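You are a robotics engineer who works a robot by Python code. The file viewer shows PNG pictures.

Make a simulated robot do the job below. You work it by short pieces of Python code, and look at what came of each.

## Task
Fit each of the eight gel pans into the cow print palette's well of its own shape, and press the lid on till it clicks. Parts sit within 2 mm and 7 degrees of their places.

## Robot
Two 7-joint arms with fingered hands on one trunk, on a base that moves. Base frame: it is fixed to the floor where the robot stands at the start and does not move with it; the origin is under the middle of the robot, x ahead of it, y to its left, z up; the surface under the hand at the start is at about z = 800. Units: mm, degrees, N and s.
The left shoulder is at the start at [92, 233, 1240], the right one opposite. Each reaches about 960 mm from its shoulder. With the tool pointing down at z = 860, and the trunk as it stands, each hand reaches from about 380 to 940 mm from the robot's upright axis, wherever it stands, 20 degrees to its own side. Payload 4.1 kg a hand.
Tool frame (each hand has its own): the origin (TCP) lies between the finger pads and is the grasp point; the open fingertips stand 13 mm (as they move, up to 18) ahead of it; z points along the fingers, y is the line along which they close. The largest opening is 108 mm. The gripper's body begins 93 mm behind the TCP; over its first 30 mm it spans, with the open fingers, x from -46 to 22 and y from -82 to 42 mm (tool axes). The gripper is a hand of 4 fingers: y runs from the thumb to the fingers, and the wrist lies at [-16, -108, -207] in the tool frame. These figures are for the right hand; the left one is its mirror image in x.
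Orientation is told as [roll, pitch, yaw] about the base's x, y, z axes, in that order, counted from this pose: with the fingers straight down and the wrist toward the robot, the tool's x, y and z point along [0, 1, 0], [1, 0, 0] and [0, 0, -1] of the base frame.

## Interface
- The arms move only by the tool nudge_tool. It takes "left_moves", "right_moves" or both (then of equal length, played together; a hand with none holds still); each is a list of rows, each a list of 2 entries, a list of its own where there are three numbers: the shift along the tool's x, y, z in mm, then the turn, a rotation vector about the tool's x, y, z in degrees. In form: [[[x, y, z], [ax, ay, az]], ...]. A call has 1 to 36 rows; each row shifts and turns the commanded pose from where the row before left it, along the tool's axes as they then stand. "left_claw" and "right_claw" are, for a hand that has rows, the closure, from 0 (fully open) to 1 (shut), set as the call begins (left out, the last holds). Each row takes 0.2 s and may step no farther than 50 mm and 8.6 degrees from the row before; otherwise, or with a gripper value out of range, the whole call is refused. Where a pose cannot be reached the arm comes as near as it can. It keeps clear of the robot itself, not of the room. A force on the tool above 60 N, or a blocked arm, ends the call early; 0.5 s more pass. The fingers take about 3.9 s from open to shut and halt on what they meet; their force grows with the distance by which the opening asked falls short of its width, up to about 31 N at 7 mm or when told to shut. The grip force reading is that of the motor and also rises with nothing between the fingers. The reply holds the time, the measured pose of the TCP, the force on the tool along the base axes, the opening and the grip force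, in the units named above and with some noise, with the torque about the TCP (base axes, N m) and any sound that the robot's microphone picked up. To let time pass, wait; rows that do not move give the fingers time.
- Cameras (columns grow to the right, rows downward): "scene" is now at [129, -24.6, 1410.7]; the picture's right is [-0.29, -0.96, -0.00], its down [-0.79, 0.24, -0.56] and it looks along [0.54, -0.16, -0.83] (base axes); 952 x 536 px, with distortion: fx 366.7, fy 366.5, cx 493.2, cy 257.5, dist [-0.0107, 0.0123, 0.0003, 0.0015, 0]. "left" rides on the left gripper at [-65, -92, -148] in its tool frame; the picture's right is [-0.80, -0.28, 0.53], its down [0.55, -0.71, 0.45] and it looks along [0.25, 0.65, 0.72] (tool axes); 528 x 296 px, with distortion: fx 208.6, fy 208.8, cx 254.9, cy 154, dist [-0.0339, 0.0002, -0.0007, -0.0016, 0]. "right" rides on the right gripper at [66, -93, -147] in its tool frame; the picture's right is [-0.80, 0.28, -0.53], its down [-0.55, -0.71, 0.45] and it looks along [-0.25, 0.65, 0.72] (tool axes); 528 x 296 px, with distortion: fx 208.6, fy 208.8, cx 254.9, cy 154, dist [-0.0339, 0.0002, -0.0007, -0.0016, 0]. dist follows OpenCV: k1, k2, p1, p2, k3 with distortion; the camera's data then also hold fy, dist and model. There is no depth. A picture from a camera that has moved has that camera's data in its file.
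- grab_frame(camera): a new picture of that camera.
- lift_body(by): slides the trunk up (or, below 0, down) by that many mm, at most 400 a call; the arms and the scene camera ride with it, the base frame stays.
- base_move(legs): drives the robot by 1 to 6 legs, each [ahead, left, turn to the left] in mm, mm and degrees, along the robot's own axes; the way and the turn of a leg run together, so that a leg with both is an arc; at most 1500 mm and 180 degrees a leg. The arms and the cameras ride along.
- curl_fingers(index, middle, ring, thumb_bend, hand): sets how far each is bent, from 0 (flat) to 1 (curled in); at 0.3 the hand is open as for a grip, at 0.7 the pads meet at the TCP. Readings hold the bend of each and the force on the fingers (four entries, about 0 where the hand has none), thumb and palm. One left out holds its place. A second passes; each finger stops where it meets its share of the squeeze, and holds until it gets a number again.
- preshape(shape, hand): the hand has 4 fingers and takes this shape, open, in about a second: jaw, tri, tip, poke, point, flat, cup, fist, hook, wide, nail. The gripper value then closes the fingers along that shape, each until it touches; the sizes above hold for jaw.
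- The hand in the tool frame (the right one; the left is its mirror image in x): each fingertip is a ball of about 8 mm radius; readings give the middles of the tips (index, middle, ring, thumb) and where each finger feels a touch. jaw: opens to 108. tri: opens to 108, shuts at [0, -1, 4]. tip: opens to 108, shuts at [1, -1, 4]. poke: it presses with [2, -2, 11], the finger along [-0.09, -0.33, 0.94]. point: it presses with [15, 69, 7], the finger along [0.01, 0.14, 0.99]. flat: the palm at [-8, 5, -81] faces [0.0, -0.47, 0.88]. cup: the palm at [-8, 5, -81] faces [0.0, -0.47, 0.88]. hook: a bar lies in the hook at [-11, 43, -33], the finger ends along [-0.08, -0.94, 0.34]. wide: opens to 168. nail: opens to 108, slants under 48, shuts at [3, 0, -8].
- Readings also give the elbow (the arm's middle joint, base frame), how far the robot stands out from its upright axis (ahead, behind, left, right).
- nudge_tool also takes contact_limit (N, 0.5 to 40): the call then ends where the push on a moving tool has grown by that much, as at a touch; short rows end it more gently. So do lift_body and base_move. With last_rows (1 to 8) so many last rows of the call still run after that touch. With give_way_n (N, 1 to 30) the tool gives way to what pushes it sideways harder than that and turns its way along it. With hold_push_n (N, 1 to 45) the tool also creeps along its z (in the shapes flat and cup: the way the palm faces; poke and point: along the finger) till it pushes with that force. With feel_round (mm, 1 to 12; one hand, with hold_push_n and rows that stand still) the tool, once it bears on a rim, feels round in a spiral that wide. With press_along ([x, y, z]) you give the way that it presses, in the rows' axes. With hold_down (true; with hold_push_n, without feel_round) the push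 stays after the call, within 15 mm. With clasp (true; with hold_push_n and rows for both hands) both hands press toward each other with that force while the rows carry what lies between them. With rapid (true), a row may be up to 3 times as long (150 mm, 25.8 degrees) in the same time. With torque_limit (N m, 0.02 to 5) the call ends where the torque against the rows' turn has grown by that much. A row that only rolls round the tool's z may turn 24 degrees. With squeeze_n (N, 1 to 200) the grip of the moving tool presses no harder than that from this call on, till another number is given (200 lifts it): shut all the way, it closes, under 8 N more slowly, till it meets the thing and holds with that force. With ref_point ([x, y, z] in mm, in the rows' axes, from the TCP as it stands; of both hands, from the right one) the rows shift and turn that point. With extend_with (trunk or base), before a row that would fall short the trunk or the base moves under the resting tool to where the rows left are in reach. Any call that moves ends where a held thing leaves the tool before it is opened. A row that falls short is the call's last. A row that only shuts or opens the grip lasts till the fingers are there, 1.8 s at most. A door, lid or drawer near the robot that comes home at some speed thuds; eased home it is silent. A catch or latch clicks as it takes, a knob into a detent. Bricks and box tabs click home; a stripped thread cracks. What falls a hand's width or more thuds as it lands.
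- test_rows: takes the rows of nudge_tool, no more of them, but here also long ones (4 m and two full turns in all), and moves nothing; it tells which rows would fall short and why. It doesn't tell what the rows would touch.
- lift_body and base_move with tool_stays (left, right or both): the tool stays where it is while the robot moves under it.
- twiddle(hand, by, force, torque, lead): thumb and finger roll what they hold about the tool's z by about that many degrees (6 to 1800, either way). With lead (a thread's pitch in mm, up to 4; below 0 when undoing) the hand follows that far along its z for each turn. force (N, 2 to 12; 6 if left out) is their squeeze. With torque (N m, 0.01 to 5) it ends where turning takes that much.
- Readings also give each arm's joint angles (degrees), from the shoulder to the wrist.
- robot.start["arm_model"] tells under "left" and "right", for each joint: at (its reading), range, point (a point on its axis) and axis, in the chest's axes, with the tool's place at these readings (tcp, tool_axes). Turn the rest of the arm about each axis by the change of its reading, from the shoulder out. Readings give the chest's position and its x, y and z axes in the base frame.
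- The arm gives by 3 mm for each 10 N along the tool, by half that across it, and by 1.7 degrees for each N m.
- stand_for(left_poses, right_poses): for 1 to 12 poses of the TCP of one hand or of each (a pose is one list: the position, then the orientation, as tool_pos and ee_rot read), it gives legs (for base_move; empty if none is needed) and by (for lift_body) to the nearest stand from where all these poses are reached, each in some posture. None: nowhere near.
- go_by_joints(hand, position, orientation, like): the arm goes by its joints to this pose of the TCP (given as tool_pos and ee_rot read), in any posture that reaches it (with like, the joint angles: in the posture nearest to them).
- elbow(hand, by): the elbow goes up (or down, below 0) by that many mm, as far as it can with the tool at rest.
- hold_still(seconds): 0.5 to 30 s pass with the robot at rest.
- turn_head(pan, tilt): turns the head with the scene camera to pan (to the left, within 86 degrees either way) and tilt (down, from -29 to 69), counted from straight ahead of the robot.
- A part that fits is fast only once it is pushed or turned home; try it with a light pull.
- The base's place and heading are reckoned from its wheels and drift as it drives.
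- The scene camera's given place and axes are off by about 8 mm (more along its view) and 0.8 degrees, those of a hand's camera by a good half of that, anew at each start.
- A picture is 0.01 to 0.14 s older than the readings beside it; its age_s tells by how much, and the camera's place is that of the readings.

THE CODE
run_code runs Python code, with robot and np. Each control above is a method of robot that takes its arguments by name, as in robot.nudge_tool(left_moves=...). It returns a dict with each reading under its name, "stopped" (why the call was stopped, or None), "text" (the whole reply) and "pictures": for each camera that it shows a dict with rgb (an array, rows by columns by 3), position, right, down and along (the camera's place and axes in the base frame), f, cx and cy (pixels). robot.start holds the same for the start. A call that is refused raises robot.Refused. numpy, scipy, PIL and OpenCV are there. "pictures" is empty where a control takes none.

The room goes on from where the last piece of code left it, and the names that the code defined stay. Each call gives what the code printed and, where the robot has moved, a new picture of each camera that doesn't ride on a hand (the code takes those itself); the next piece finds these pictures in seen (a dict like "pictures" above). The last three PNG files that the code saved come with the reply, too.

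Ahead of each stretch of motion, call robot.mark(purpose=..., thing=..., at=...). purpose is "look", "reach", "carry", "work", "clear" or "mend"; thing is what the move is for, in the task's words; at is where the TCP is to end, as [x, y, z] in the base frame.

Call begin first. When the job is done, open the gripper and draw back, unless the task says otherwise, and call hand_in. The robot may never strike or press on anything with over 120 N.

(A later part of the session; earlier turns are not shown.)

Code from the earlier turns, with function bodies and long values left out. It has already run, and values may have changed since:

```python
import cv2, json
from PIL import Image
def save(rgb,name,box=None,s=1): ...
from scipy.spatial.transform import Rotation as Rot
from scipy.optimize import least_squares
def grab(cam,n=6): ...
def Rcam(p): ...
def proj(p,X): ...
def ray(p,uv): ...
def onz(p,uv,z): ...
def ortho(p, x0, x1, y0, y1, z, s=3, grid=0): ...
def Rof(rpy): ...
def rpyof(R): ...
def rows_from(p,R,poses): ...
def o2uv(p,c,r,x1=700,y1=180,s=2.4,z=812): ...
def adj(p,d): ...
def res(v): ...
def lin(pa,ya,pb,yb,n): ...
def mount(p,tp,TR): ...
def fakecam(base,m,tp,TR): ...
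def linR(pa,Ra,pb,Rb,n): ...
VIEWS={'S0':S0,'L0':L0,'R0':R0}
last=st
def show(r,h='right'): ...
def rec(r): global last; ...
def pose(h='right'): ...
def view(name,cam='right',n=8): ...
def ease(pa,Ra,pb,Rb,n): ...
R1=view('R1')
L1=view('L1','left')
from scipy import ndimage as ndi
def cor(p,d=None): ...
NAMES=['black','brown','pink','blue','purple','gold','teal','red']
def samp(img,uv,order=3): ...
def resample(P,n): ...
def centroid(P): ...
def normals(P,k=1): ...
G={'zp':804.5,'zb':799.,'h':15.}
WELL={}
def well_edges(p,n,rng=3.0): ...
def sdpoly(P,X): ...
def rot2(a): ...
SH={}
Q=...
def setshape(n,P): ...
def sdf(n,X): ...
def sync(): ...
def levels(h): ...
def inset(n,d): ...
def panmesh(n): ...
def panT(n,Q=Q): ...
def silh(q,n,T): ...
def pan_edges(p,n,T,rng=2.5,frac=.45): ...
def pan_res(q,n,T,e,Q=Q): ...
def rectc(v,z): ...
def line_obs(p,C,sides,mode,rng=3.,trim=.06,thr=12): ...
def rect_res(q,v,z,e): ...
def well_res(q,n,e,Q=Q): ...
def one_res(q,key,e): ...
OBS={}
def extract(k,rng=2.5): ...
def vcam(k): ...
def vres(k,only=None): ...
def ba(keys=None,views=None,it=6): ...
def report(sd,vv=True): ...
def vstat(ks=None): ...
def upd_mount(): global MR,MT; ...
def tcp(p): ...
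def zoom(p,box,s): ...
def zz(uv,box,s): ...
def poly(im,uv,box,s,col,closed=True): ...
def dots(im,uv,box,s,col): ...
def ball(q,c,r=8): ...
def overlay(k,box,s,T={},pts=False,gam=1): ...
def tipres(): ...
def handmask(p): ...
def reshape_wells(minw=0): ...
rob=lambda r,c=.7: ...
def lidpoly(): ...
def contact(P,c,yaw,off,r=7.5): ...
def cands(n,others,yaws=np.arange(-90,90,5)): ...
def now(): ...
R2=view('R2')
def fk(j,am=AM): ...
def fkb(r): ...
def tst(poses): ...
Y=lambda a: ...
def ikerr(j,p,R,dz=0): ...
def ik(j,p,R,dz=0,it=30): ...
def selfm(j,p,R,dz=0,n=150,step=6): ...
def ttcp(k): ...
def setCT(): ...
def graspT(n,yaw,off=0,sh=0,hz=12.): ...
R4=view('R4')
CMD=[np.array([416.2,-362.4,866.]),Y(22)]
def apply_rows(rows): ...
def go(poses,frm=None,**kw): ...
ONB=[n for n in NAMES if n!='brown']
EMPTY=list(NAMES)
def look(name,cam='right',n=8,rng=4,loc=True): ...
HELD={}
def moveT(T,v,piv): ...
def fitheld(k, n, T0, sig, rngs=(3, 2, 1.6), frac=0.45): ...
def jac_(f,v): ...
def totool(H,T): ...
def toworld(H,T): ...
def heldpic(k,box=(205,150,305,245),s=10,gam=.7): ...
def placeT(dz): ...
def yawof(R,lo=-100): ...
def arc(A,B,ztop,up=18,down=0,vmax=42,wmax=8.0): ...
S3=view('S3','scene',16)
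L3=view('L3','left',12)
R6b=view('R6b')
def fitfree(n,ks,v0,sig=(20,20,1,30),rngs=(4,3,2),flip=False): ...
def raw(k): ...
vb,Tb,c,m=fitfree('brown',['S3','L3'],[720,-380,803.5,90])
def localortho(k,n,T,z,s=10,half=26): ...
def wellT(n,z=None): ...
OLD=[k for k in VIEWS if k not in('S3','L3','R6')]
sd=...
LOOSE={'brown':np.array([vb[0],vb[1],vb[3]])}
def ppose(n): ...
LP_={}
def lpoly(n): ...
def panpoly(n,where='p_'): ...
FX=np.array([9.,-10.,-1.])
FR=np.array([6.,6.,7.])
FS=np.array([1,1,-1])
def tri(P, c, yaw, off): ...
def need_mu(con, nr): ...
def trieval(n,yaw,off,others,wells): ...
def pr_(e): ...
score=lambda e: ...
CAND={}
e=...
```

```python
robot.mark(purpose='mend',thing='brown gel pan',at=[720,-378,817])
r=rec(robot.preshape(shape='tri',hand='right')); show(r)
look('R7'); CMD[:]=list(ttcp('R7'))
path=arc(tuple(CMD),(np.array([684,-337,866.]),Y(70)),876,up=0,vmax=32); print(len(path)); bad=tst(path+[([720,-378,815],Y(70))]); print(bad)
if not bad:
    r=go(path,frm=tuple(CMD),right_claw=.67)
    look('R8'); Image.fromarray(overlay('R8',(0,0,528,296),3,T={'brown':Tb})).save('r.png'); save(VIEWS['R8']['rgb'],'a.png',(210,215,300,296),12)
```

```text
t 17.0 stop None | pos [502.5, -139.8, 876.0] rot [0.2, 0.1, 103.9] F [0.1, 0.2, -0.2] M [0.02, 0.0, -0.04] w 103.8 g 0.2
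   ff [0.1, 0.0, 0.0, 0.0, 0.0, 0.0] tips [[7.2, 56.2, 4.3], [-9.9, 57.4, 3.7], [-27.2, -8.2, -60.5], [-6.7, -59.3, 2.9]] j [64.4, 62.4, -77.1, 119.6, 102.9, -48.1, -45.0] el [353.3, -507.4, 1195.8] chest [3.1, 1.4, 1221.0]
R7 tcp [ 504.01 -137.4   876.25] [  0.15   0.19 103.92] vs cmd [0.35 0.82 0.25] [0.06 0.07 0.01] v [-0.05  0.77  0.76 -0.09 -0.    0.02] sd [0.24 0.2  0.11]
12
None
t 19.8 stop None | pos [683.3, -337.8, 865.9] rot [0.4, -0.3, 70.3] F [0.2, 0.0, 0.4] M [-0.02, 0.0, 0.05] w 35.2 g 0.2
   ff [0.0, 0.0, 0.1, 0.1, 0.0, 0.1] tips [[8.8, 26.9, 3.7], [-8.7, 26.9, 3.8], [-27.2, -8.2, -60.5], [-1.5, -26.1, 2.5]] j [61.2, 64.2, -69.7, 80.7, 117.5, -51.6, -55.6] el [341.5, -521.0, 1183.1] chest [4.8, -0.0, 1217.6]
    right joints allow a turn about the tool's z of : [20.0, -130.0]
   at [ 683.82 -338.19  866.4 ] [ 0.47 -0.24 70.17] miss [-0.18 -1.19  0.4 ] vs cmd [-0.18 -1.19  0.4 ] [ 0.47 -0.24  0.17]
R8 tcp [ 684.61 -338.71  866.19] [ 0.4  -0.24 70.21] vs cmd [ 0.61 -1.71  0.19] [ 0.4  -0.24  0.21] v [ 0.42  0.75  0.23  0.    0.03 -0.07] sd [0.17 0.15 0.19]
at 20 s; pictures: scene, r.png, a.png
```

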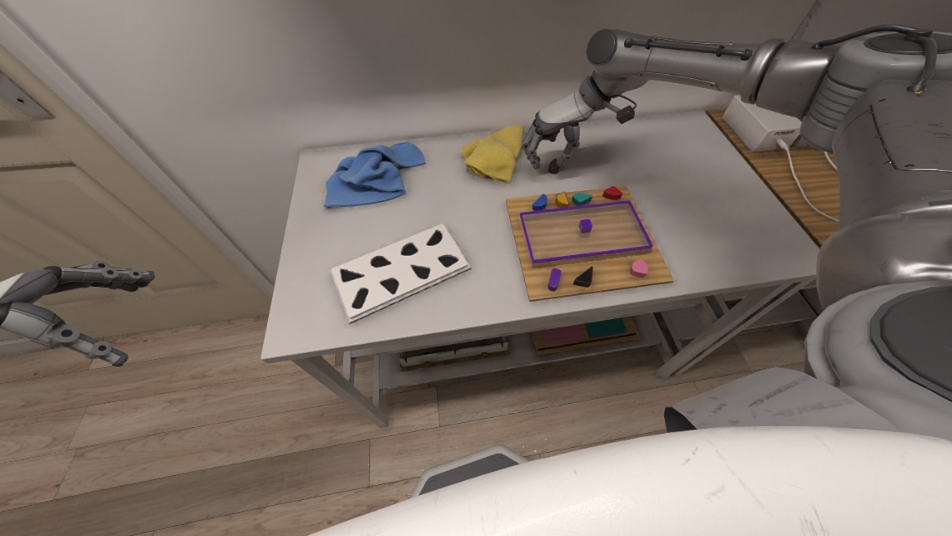

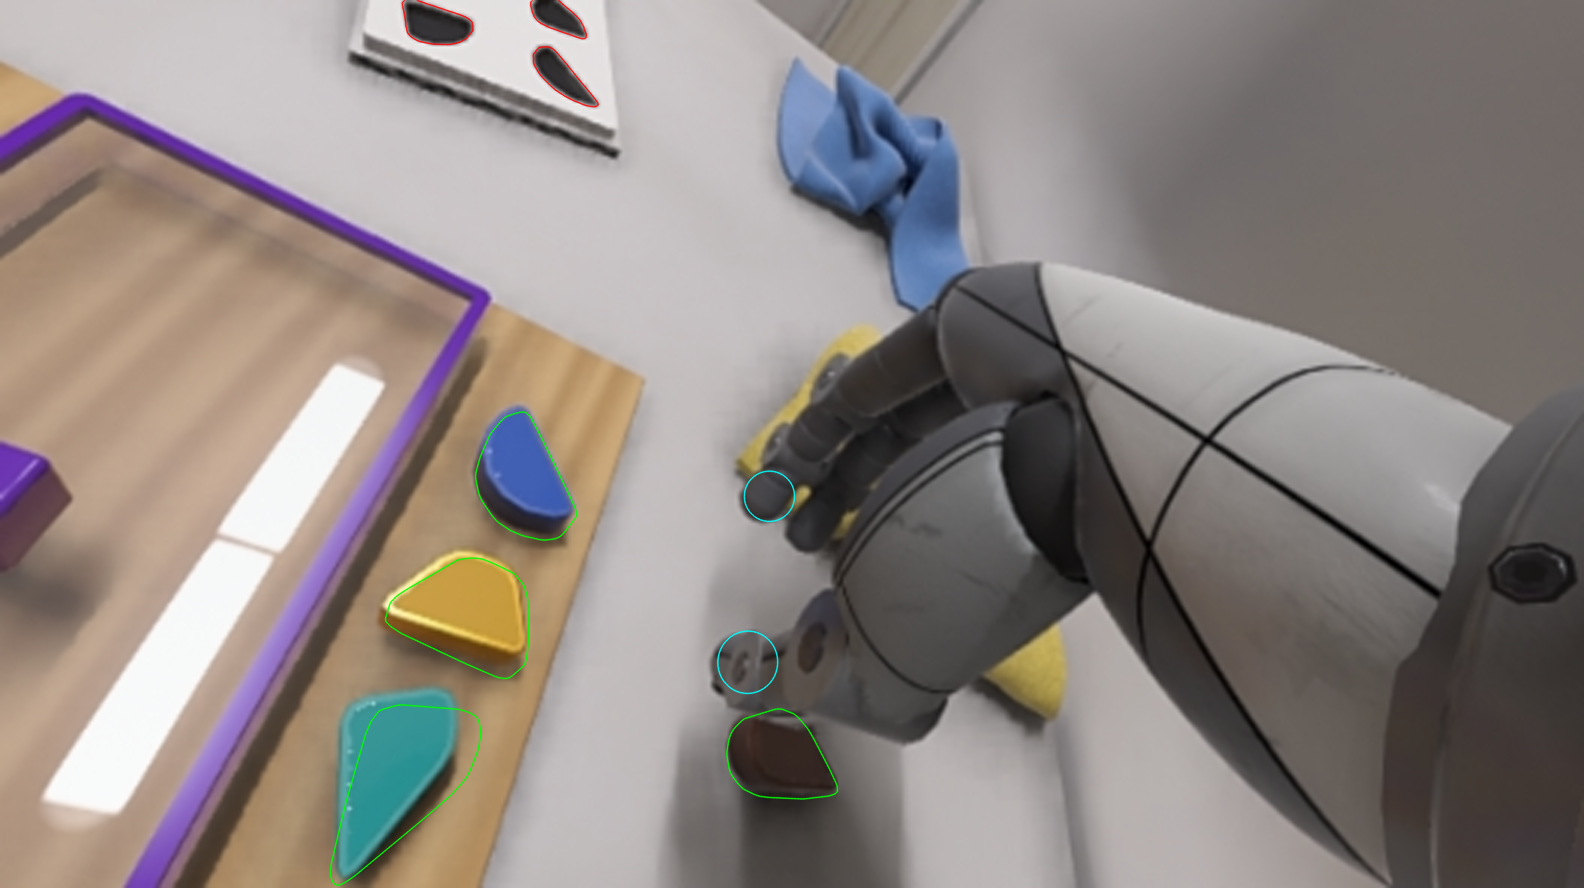

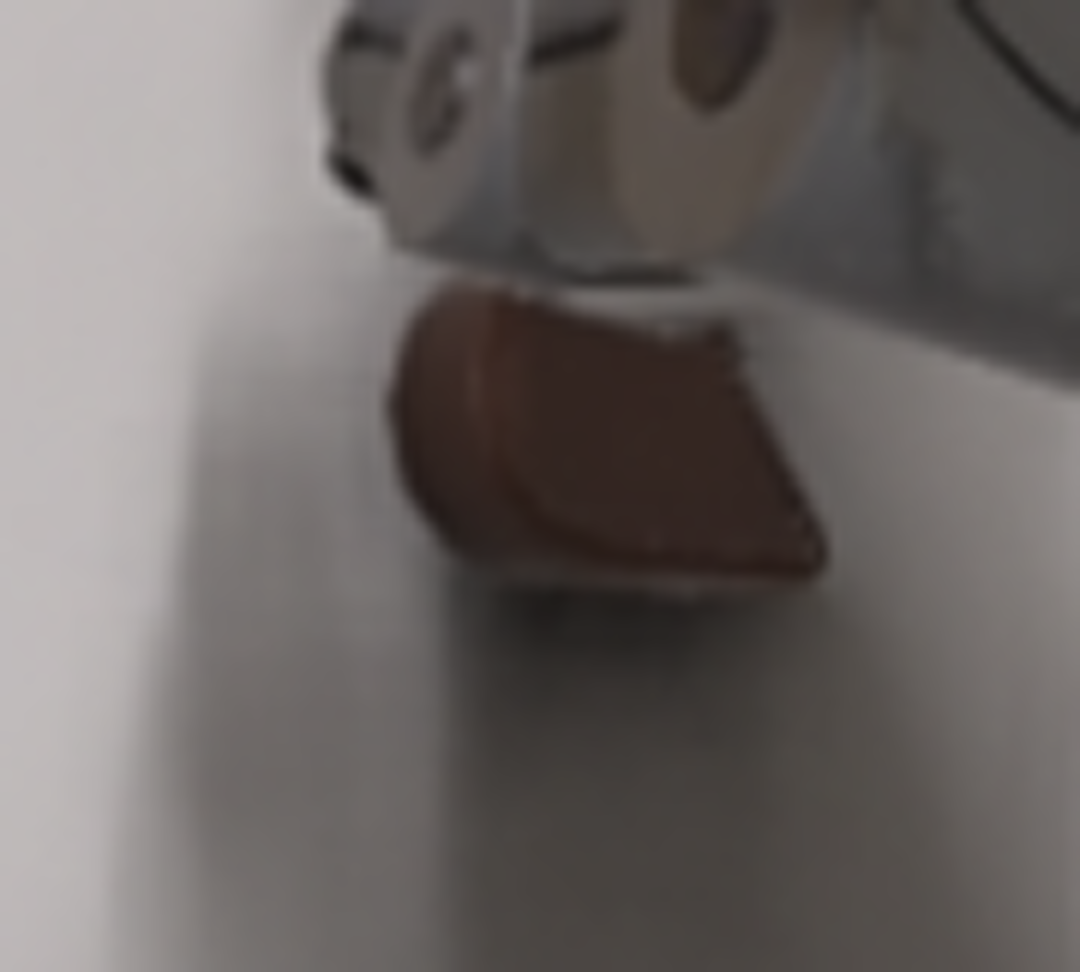

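```python
R8=VIEWS['R8']; g=grab('right',40); R8['f32']=g['f32']; R8['rgb']=g['rgb']; R8.pop('g',None)
S4=view('S4','scene',20); handmask(S4); S4['pans']=list(ONB); extract('S4'); ba(['v_S4'],['S4'])
oldp=dict(blue=[617.3,-297.4,-3],gold=[610.1,-347.2,136.6],teal=[601.3,-389.6,-138.2])
R8['pans']=[]; extract('R8',3); ba(['v_R8'],['R8']); print(Q['v_R8'])
for n,v in oldp.items():
    f=fitfree(n,['R8','S4'],[v[0],v[1],G['zb'],v[2]],(5,5,.05,20),(4,3,2,2)); print(n,f[0],f[2:],v); Q['p_'+n]=f[0][[0,1,3]]
R8['pans']=list(ONB)
def enh(p,box,s,lo,hi):
    a=p['f32'][box[1]:box[3],box[0]:box[2]]; a=cv2.resize(a,None,fx=s,fy=s,interpolation=cv2.INTER_CUBIC); return np.clip((a-lo)/(hi-lo)*255,0,255).astype(np.uint8)
Image.fromarray(np.vstack([np.hstack([enh(R8,(235,228,285,276),15,15,110),enh(R2,(208,185,258,233),15,15,160)]),np.hstack([enh(R4,(230,168,280,216),15,5,130),enh(R1,(121,220,171,268),15,20,190)])])).save('a.png')
Image.fromarray(np.hstack([enh(R8,(100,125,205,296),7,0,255),overlay('R8',(100,125,205,296),7)])).save('b.png')
```

```text
[ 1.13  1.   -0.96 -0.08 -0.02 -0.05]
blue [ 617.07 -299.86  807.24  -12.59] (np.float64(11.541223358610619), 157) [617.3, -297.4, -3]
gold [ 610.04 -347.41  807.25  138.48] (np.float64(42.809364236947594), 155) [610.1, -347.2, 136.6]
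teal [ 601.25 -389.23  807.24 -136.69] (np.float64(29.714113597679017), 210) [601.3, -389.6, -138.2]
at 20 s; pictures: a.png, b.png
```

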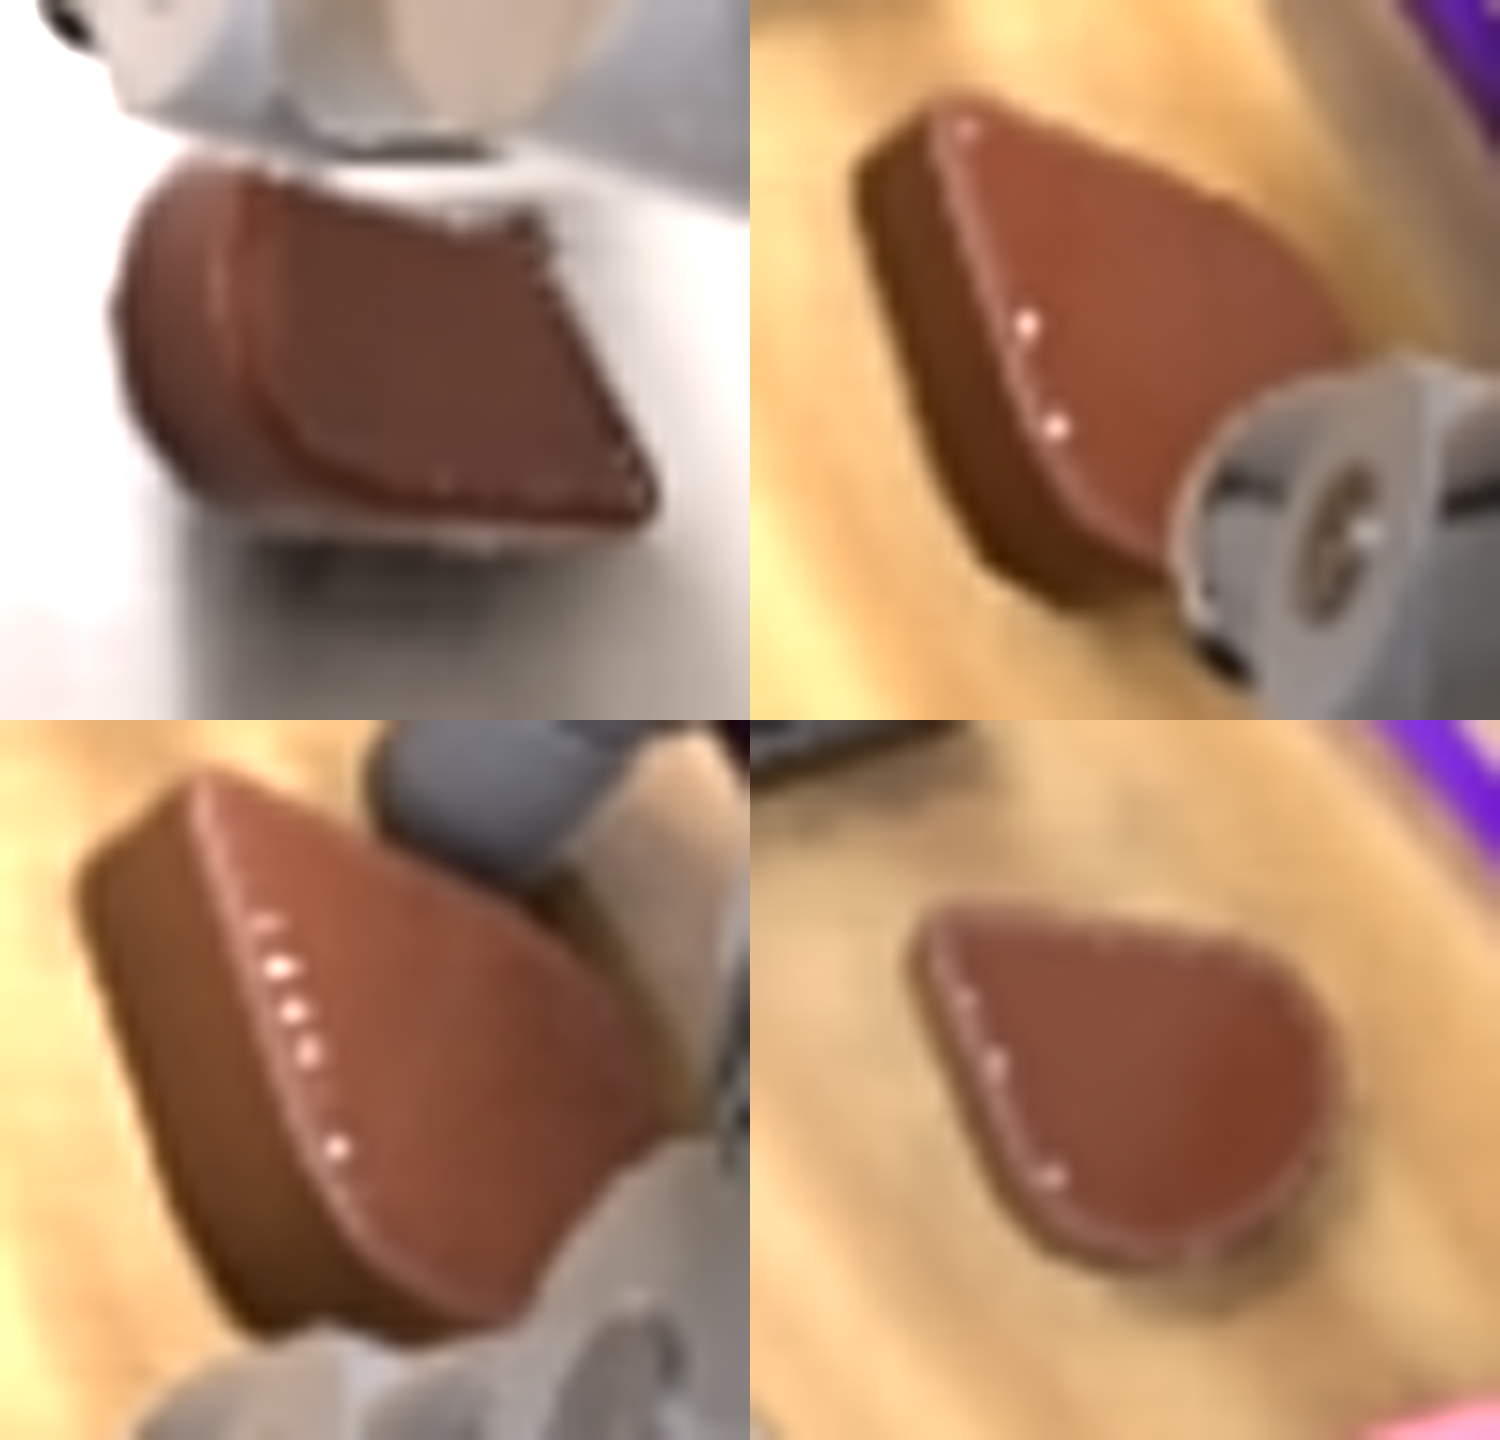

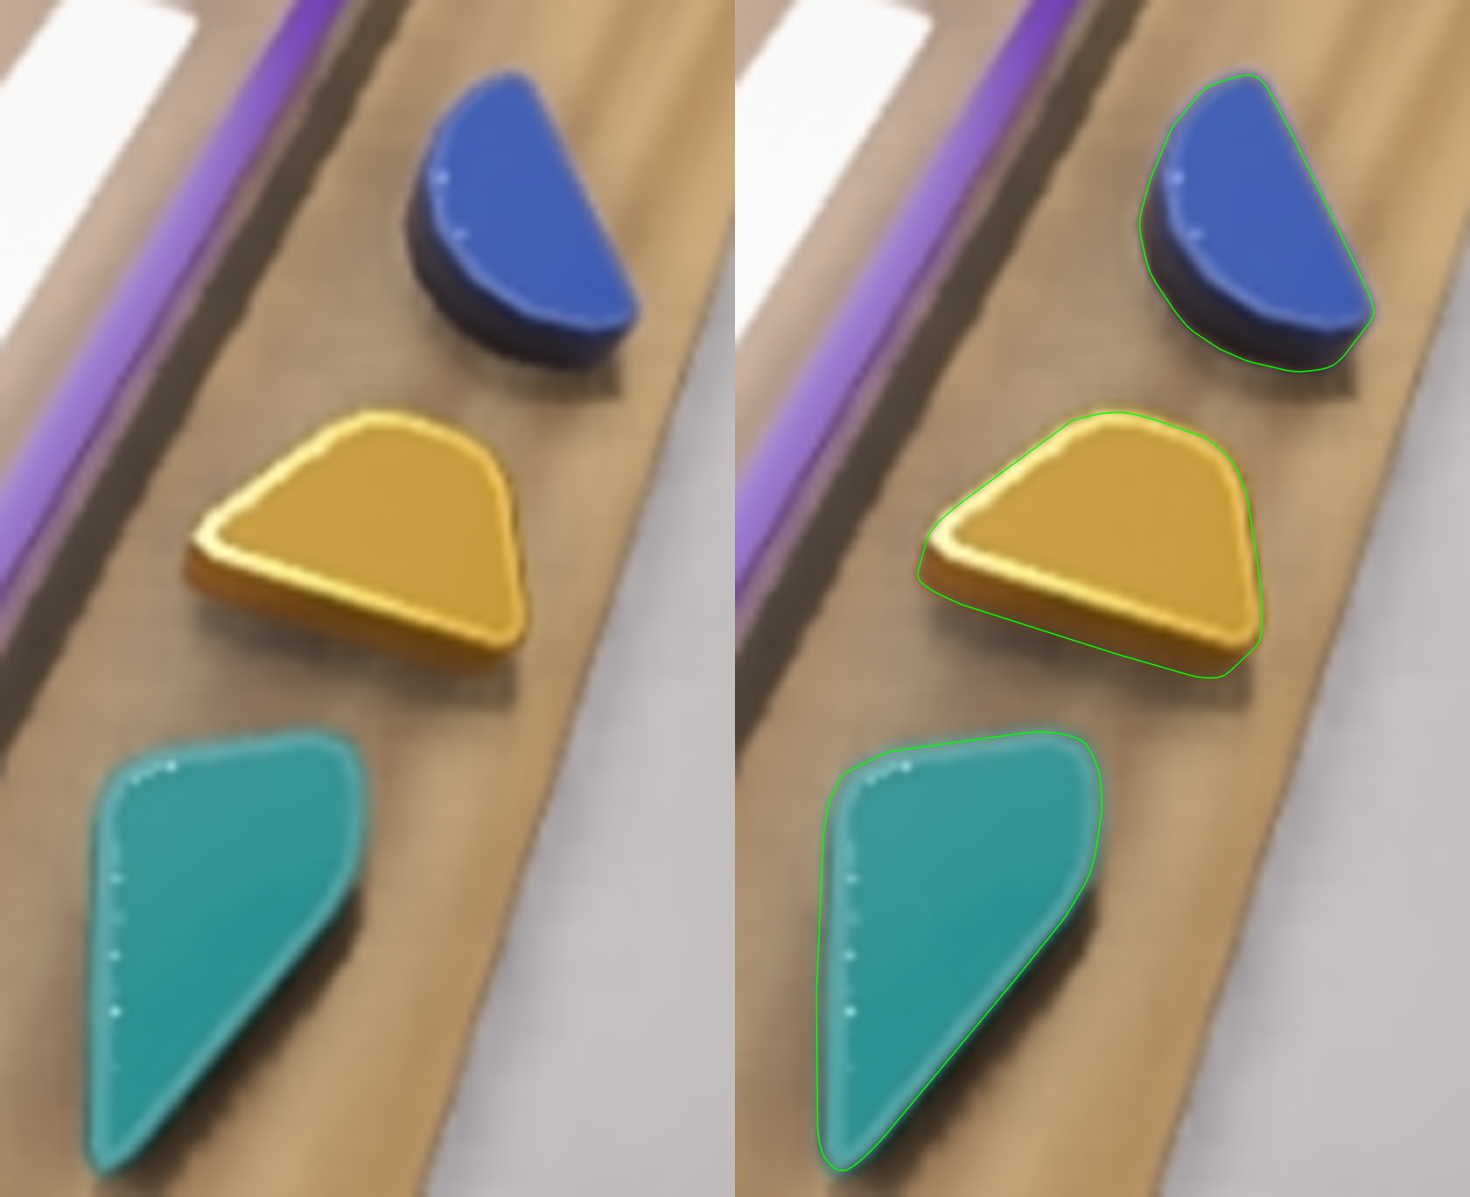

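```python
for k in OLD: VIEWS[k]['pans']=VIEWS[k]['pans']+['gold','teal']
for _ in range(2):
    for k in VIEWS: extract(k,2.2)
    sd=ba(it=4)
print({k:Q[k] for k in('p_blue','p_gold','p_teal','zb','zp','h','cl','right')})
S4['occ'][100:165,520:590]=1; R8['occ'][225:246,252:290]=1
vb,Tb,c,m=fitfree('brown',['S3','L3','R8','S4'],vb,(20,20,5,30),(3,2,2)); print(vb,c,m)
def ring(n,T,z,ins): P=inset(n,Q['cl'][0]+ins)*Q['sc'][0]; return np.c_[P,np.full(len(P),z)]@T[1].T+T[0]
def rings(k,n,T,box,s,lo,hi):
    im=np.ascontiguousarray(enh(VIEWS[k],box,s,lo,hi)); q=vcam(k); h=G['h']
    for z,i,col in((h,1.5,(0,255,0)),(h-1.5,0,(0,255,255)),(1.5,0,(255,255,0))): poly(im,proj(q,ring(n,T,z,i)),box,s,col)
    return im
Image.fromarray(np.vstack([np.hstack([rings('R8','brown',Tb,(235,228,285,276),15,15,110),rings('R2','brown',panT('brown'),(208,185,258,233),15,15,160)]),np.hstack([rings('R4','brown',panT('brown'),(230,168,280,216),15,5,130),rings('R8','blue',panT('blue'),(150,133,200,181),15,20,190)])])).save('a.png')
Image.fromarray(np.vstack([np.hstack([enh(R4,(160,72,225,117),12,0,200),enh(R4,(188,118,253,163),12,0,140)]),np.hstack([enh(L3,(463,60,528,105),12,0,200),enh(L1,(463,50,528,95),12,0,200)])])).save('b.png')
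```

```text
{'p_blue': array([ 616.38, -299.93,  -12.53]), 'p_gold': array([ 609.58, -347.19,  137.84]), 'p_teal': array([ 600.96, -390.02, -136.66]), 'zb': array([807.75]), 'zp': array([812.89]), 'h': array([16.45]), 'cl': array([0.65]), 'right': array([-2.08,  3.38,  0.44, -0.38,  0.14,  0.18])}
[ 721.52 -378.5   800.53   90.13] 25.130392971871014 161
at 20 s; pictures: a.png, b.png
```

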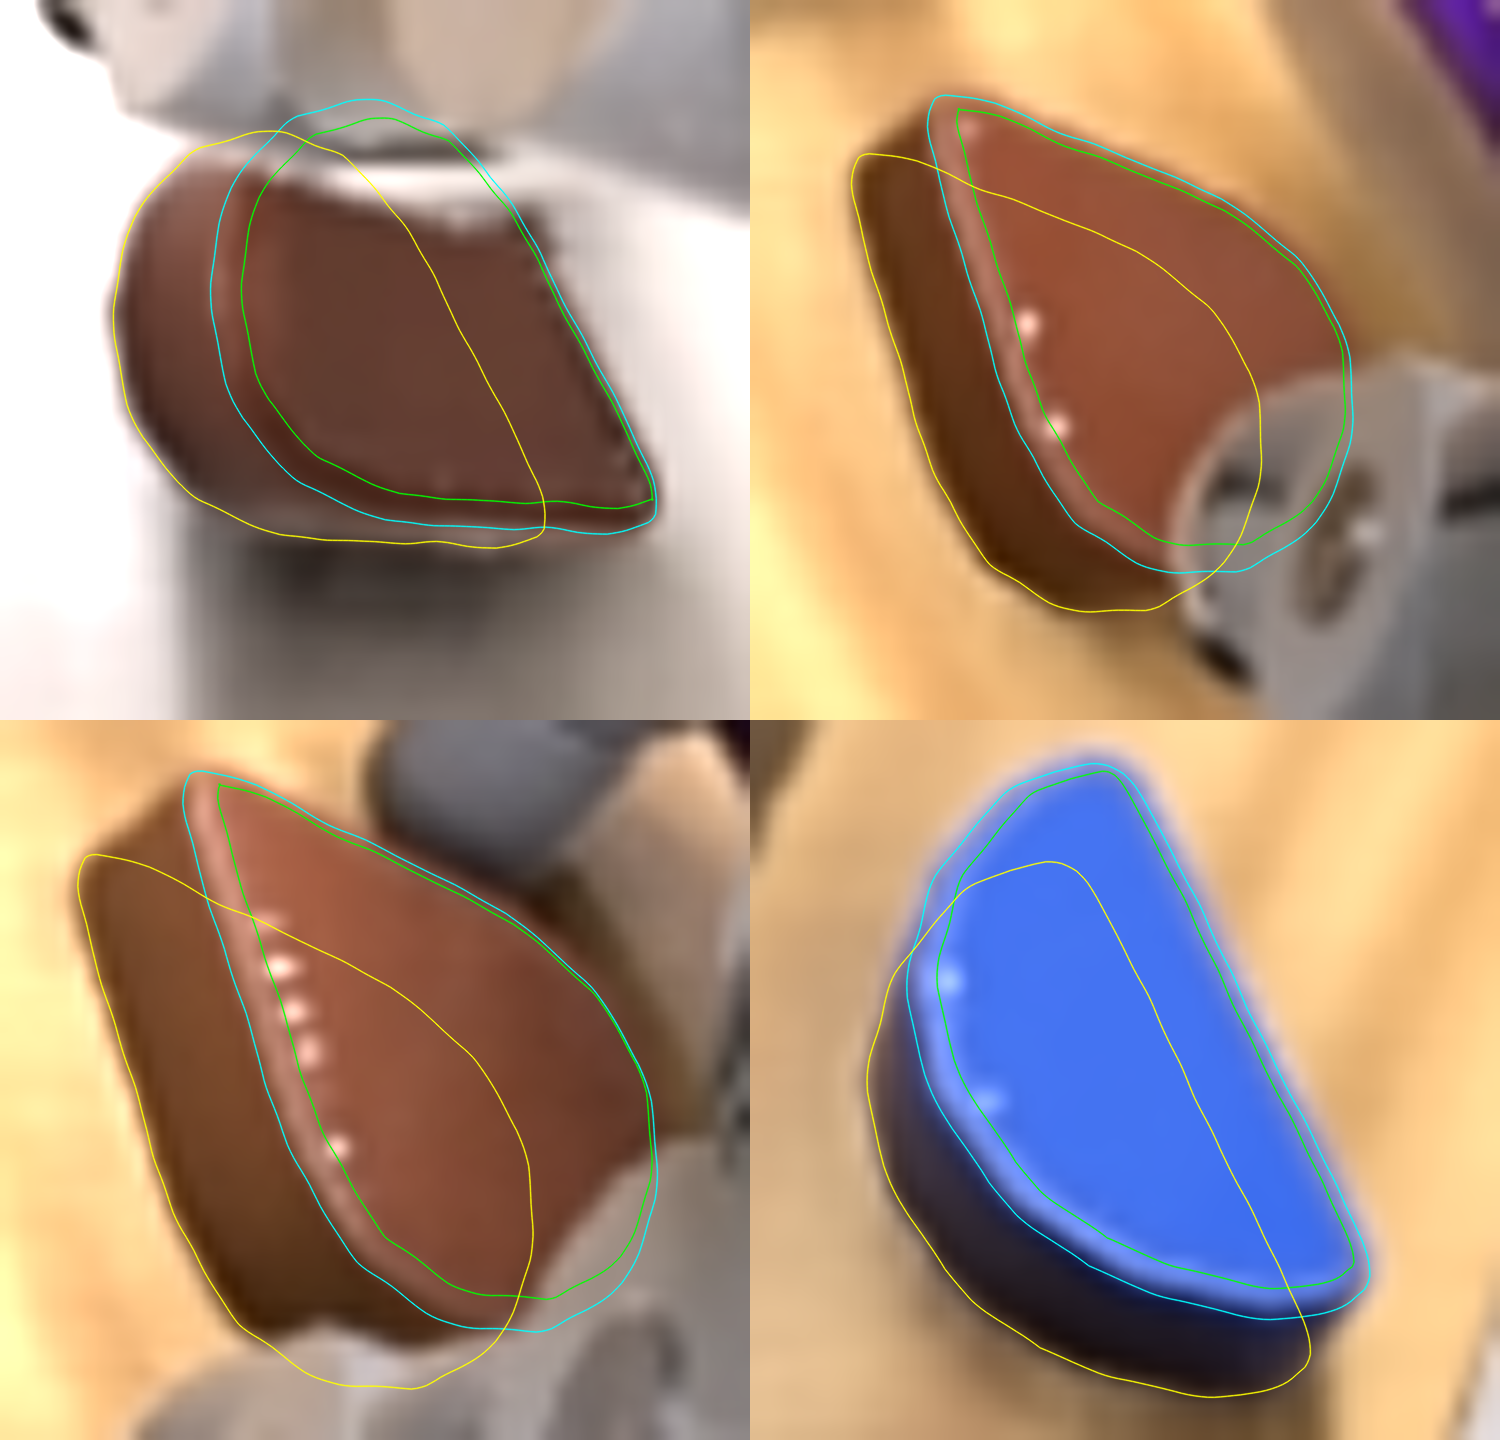

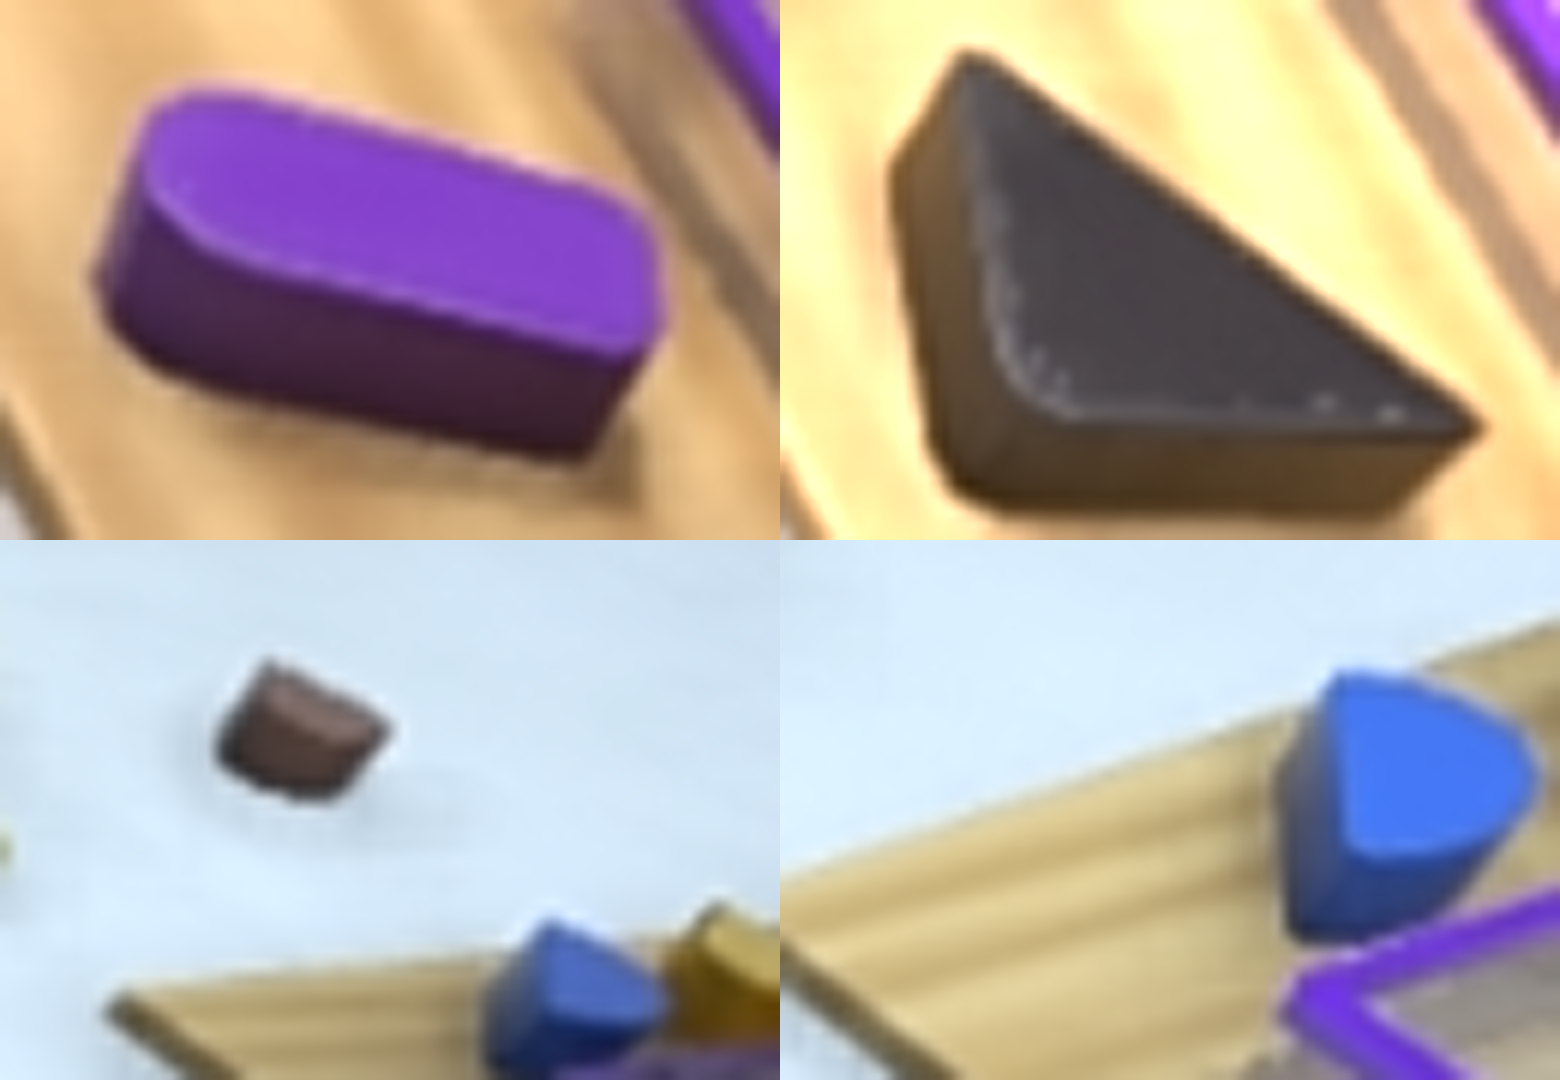

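```python
CH_={'top':1.5,'bot':1.5}
def levels(h):
    a,b=CH_['bot'],CH_['top']; return np.array([0,a,h*.25,h*.5,h*.75,h-b,h]),np.array([a,0,0,0,0,0,b])
def cost(): return sum((np.concatenate(list(vres(k).values()))**2).sum() for k in OBS)
import copy
Qs=copy.deepcopy(Q); keys=[k for k in Q if k[:2] not in('w_',)]
outs={}
for b in(0.01,.75,1.5,2.2):
    CH_['bot']=b; ba(keys,it=5); print(b,round(cost(),1),Q['h'],Q['zb'],Q['zp'],Q['cl'],Q['lid'][5]); outs[b]=copy.deepcopy(Q)
for n in NAMES:
    P=SH[n]; best=min((least_squares(lambda v:sdf(n,(P*[1,-1])@rot2(v[2]).T+v[:2]),[0,0,a]) for a in range(0,360,30)),key=lambda f:f.cost); print(n,'mirror rms',np.sqrt((best.fun**2).mean()).round(2),'max',np.abs(best.fun).max().round(2))
```

```text
0.01 1742.0 [16.55] [808.4] [813.13] [0.75] 829.647014853961
0.75 1687.7 [17.11] [807.83] [812.98] [0.72] 829.559030933429
1.5 1648.9 [17.64] [807.17] [812.75] [0.68] 829.3936572632181
2.2 1650.0 [18.13] [806.64] [812.6] [0.65] 829.3035139132128
black mirror rms 1.71 max 4.46
brown mirror rms 0.12 max 0.24
pink mirror rms 0.13 max 0.43
blue mirror rms 0.09 max 0.22
purple mirror rms 0.11 max 0.37
gold mirror rms 0.15 max 0.49
teal mirror rms 1.36 max 4.12
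red mirror rms 0.15 max 0.35
at 20 s; pictures: none, as the robot has not moved
```

```python
CH_['bot']=1.5
for k in Q: Q[k][:]=outs[1.5][k]
sync(); upd_mount(); setCT(); print(MT)
vb,Tb,c,m=fitfree('brown',['S3','L3','R8','S4'],vb,(20,20,5,30),(2,2)); print(vb); LOOSE['brown']=vb[[0,1,3]]
FX[:]=[8.8,-8.7,-1.2]
for n in NAMES: LP_[n]=lpoly(n)
def best(n,yaws,offs=np.arange(-7,7.1,.5),k=4):
    es=[e for y in yaws for o in offs if (e:=trieval(n,y,o,[],[]))]; es=sorted(es,key=score)[:k]
    es=[trieval(n,e['yaw'],e['off'],ONB,[w for w in NAMES if w not in EMPTY]) for e in es]
    for e in es: pr_(e)
    return es
def triT(n,yaw,off,zbot,sh=0,hz=10.3):
    P=panpoly(n); c=centroid(P)[0]; cen,_,_=tri(P,c,yaw,off); mid=(cen[:2,1].mean()+cen[2,1])/2
    return np.r_[c+rot2(yaw)@[mid+sh,off],zbot+hz+3.2],Y(yaw)
es=best('brown',range(56,80,2),k=6)
e=es[0]; gT=triT('brown',e['yaw'],e['off'],800.8); print(gT[0])
def bias(k): t,R=ttcp(k); return t-CMD[0],R@CMD[1].T
def unb(T,b,f=1.): return T[0]-f*b[0],Rot.from_rotvec(-f*Rot.from_matrix(b[1]).as_rotvec()).as_matrix()@T[1]
b=bias('R8'); print(b[0]); tg=unb(gT,b,.7)
path=arc(tuple(CMD),(tg[0]+[0,0,18],tg[1]),CMD[0][2],up=0,down=6,vmax=22); print(len(path),tst(path))
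r=go(path,frm=tuple(CMD)); look('R9'); print('to go',gT[0]-ttcp('R9')[0])
Image.fromarray(overlay('R9',(190,140,320,260),8,T={'brown':Tb},gam=.6)).save('b.png')
```

```text
[  66.32  -92.3  -147.16]
[ 721.66 -378.53  800.08   90.14]
  yaw   68 off  3.0 mu  1.8 worst  6.8 ang [-26.  22.   2.] dy  0.5 w 24.4 lid 135.9 pan 84.9 gold well 99.0 
  yaw   70 off  2.5 mu  1.6 worst  7.1 ang [-26.  23.   3.] dy  1.0 w 24.6 lid 135.3 pan 84.4 gold well 99.0 
  yaw   68 off  2.5 mu  1.4 worst  7.4 ang [-25.  23.   3.] dy  1.0 w 24.6 lid 135.9 pan 85.0 gold well 99.0 
  yaw   72 off  3.0 mu  0.7 worst  7.9 ang [-28.  25.   2.] dy  0.6 w 24.4 lid 134.6 pan 83.6 gold well 99.0 
  yaw   66 off  2.5 mu  1.4 worst  8.2 ang [-24.  23.   3.] dy  0.9 w 24.6 lid 136.5 pan 85.7 gold well 99.0 
  yaw   70 off  3.0 mu  2.1 worst  7.5 ang [-27.  22.   2.] dy  0.6 w 24.4 lid 135.2 pan 84.3 gold well 99.0 
[ 718.43 -378.17  814.3 ]
[ 0.1  -2.26  0.14]
7 None
t 21.6 stop None | pos [717.0, -376.6, 831.5] rot [-0.3, -0.3, 68.0] F [-0.4, -0.4, -0.1] M [0.01, 0.03, 0.0] w 35.2 g 0.1
   ff [0.0, 0.0, 0.1, 0.1, 0.0, 0.0] tips [[8.8, 26.9, 3.7], [-8.7, 26.9, 3.8], [-27.2, -8.2, -60.5], [-1.5, -26.1, 2.5]] j [59.5, 57.4, -67.0, 63.7, 119.3, -55.6, -65.5] el [361.8, -495.3, 1157.8] chest [3.9, 0.9, 1220.6]
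    right joints allow a turn about the tool's z of : [30.0, -30.0]
   at [ 717.56 -378.79  833.09] [-0.38 -0.06 67.88] miss [-0.8  -2.2   0.89] vs cmd [-0.8  -2.2   0.89] [-0.05 -0.24  0.04]
R9 tcp [ 717.38 -378.84  832.08] [-0.38 -0.12 67.97] vs cmd [-0.98 -2.25 -0.12] [-0.05 -0.29  0.12] v [-0.68  0.73  0.56  0.09 -0.01 -0.04] sd [0.17 0.15 0.13]
to go [  1.05   0.67 -17.78]
at 22 s; pictures: scene, b.png
```

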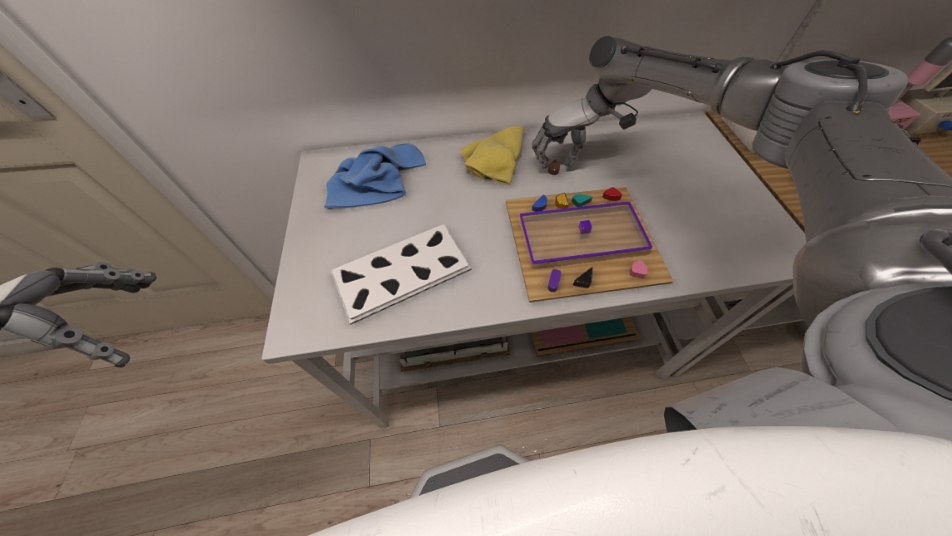

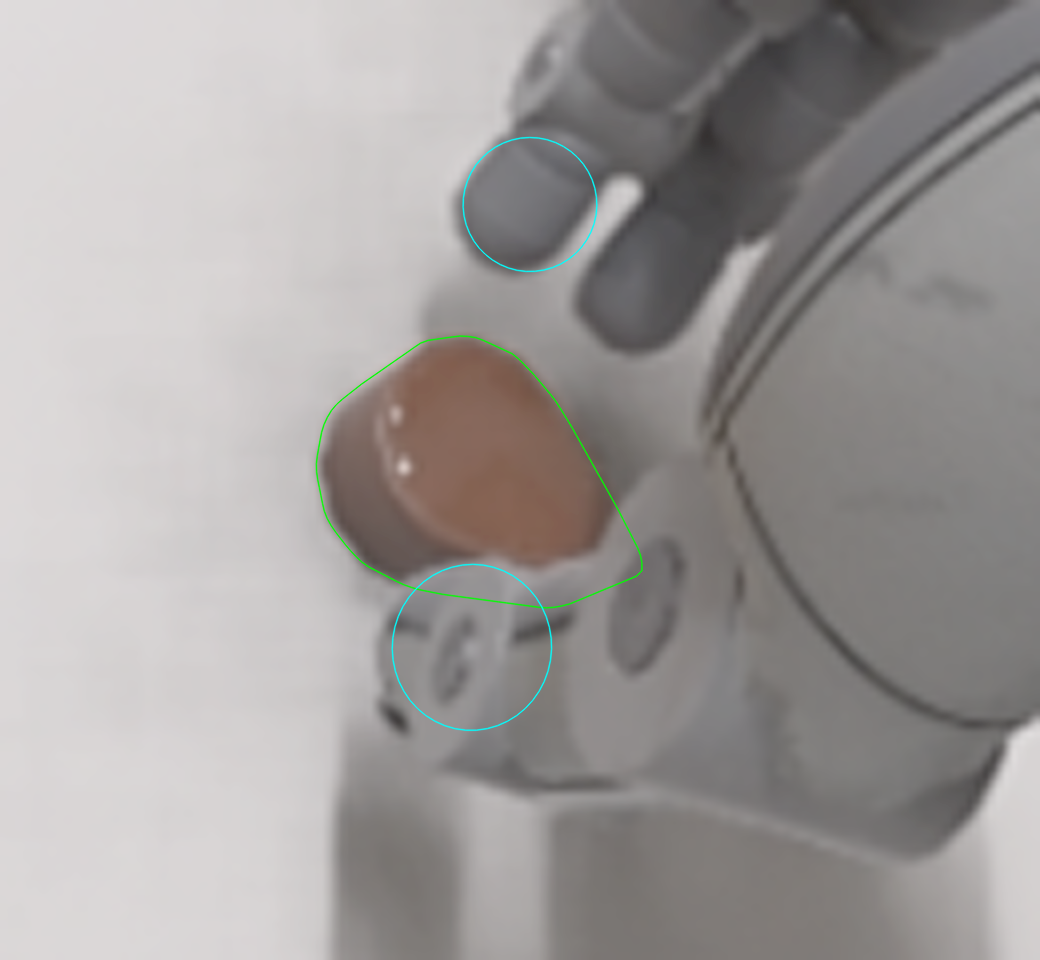

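```python
tg=unb(gT,bias('R9'))
r=go([(tg[0]+[0,0,7],tg[1]),tg],frm=tuple(CMD),contact_limit=3.5)
if not r['stopped']:
    look('R10'); d=gT[0]-ttcp('R10')[0]; print('to go',d)
    r=go([tuple(CMD)]*3,frm=tuple(CMD),right_claw=1,squeeze_n=4)
    look('R11')
    Image.fromarray(np.hstack([overlay(k,(205,145,305,245),8,T={'brown':Tb},gam=.6) for k in('R10','R11')])).save('b.png')
```

```text
t 22.7 stop None | pos [715.6, -376.0, 815.1] rot [0.3, 0.1, 68.0] F [0.2, 1.3, -0.1] M [0.03, -0.01, -0.01] w 35.2 g 0.1
   ff [0.1, 0.0, 0.0, 0.0, 0.0, 0.0] tips [[8.8, 26.9, 3.7], [-8.7, 26.9, 3.8], [-27.2, -8.2, -60.5], [-1.5, -26.1, 2.5]] j [58.5, 55.3, -66.3, 60.7, 119.1, -56.1, -67.1] el [368.2, -486.8, 1143.9] chest [3.9, 0.8, 1220.6]
    right joints allow a turn about the tool's z of : [30.0, -20.0]
   at [ 717.43 -377.56  813.23] [ 0.18  0.01 67.91] miss [-1.98 -1.65 -1.19] vs cmd [-1.98 -1.65 -1.19] [ 0.13 -0.29  0.03]
R10 tcp [ 717.42 -378.04  813.81] [ 0.16 -0.09 67.98] vs cmd [-1.99 -2.13 -0.61] [ 0.11 -0.39  0.1 ] v [ 0.19  0.51 -0.73  0.11  0.03 -0.03] sd [0.16 0.14 0.12]
to go [ 1.01 -0.13  0.49]
t 24.3 stop None | pos [715.6, -376.1, 815.4] rot [0.2, 0.1, 67.9] F [0.1, -0.1, 1.0] M [0.0, -0.03, 0.0] w 21.9 g 3.1
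   ff [1.3, 2.3, 0.0, 0.0, 3.2, 0.0] tips [[8.9, 18.1, 3.8], [-9.3, 18.6, 4.4], [-26.8, -6.8, -65.2], [-0.5, -19.4, 3.1]] j [58.5, 55.4, -66.4, 60.7, 119.1, -56.0, -67.1] el [368.2, -486.8, 1143.9] chest [3.8, 0.8, 1220.6]
    left_mean force : [0.09, 0.04, -0.03]
    right_mean force : [0.19, 0.03, 0.45]
    right_touch : [[5.3, 13.8, 4.4], [-6.4, 12.7, 3.6], None, [-0.5, -12.7, 2.5]]
    right joints allow a turn about the tool's z of : [30.0, -20.0]
   at [ 717.43 -377.68  813.44] [ 0.15  0.02 67.86] miss [-1.99 -1.77 -0.98] vs cmd [-1.99 -1.77 -0.98] [ 0.1  -0.28 -0.01]
R11 tcp [ 717.37 -378.12  814.05] [ 0.14 -0.08 67.93] vs cmd [-2.04 -2.21 -0.37] [ 0.09 -0.37  0.06] v [ 0.18  0.43 -0.75  0.11  0.03 -0.04] sd [0.16 0.14 0.13]
at 24 s; pictures: scene, b.png
```

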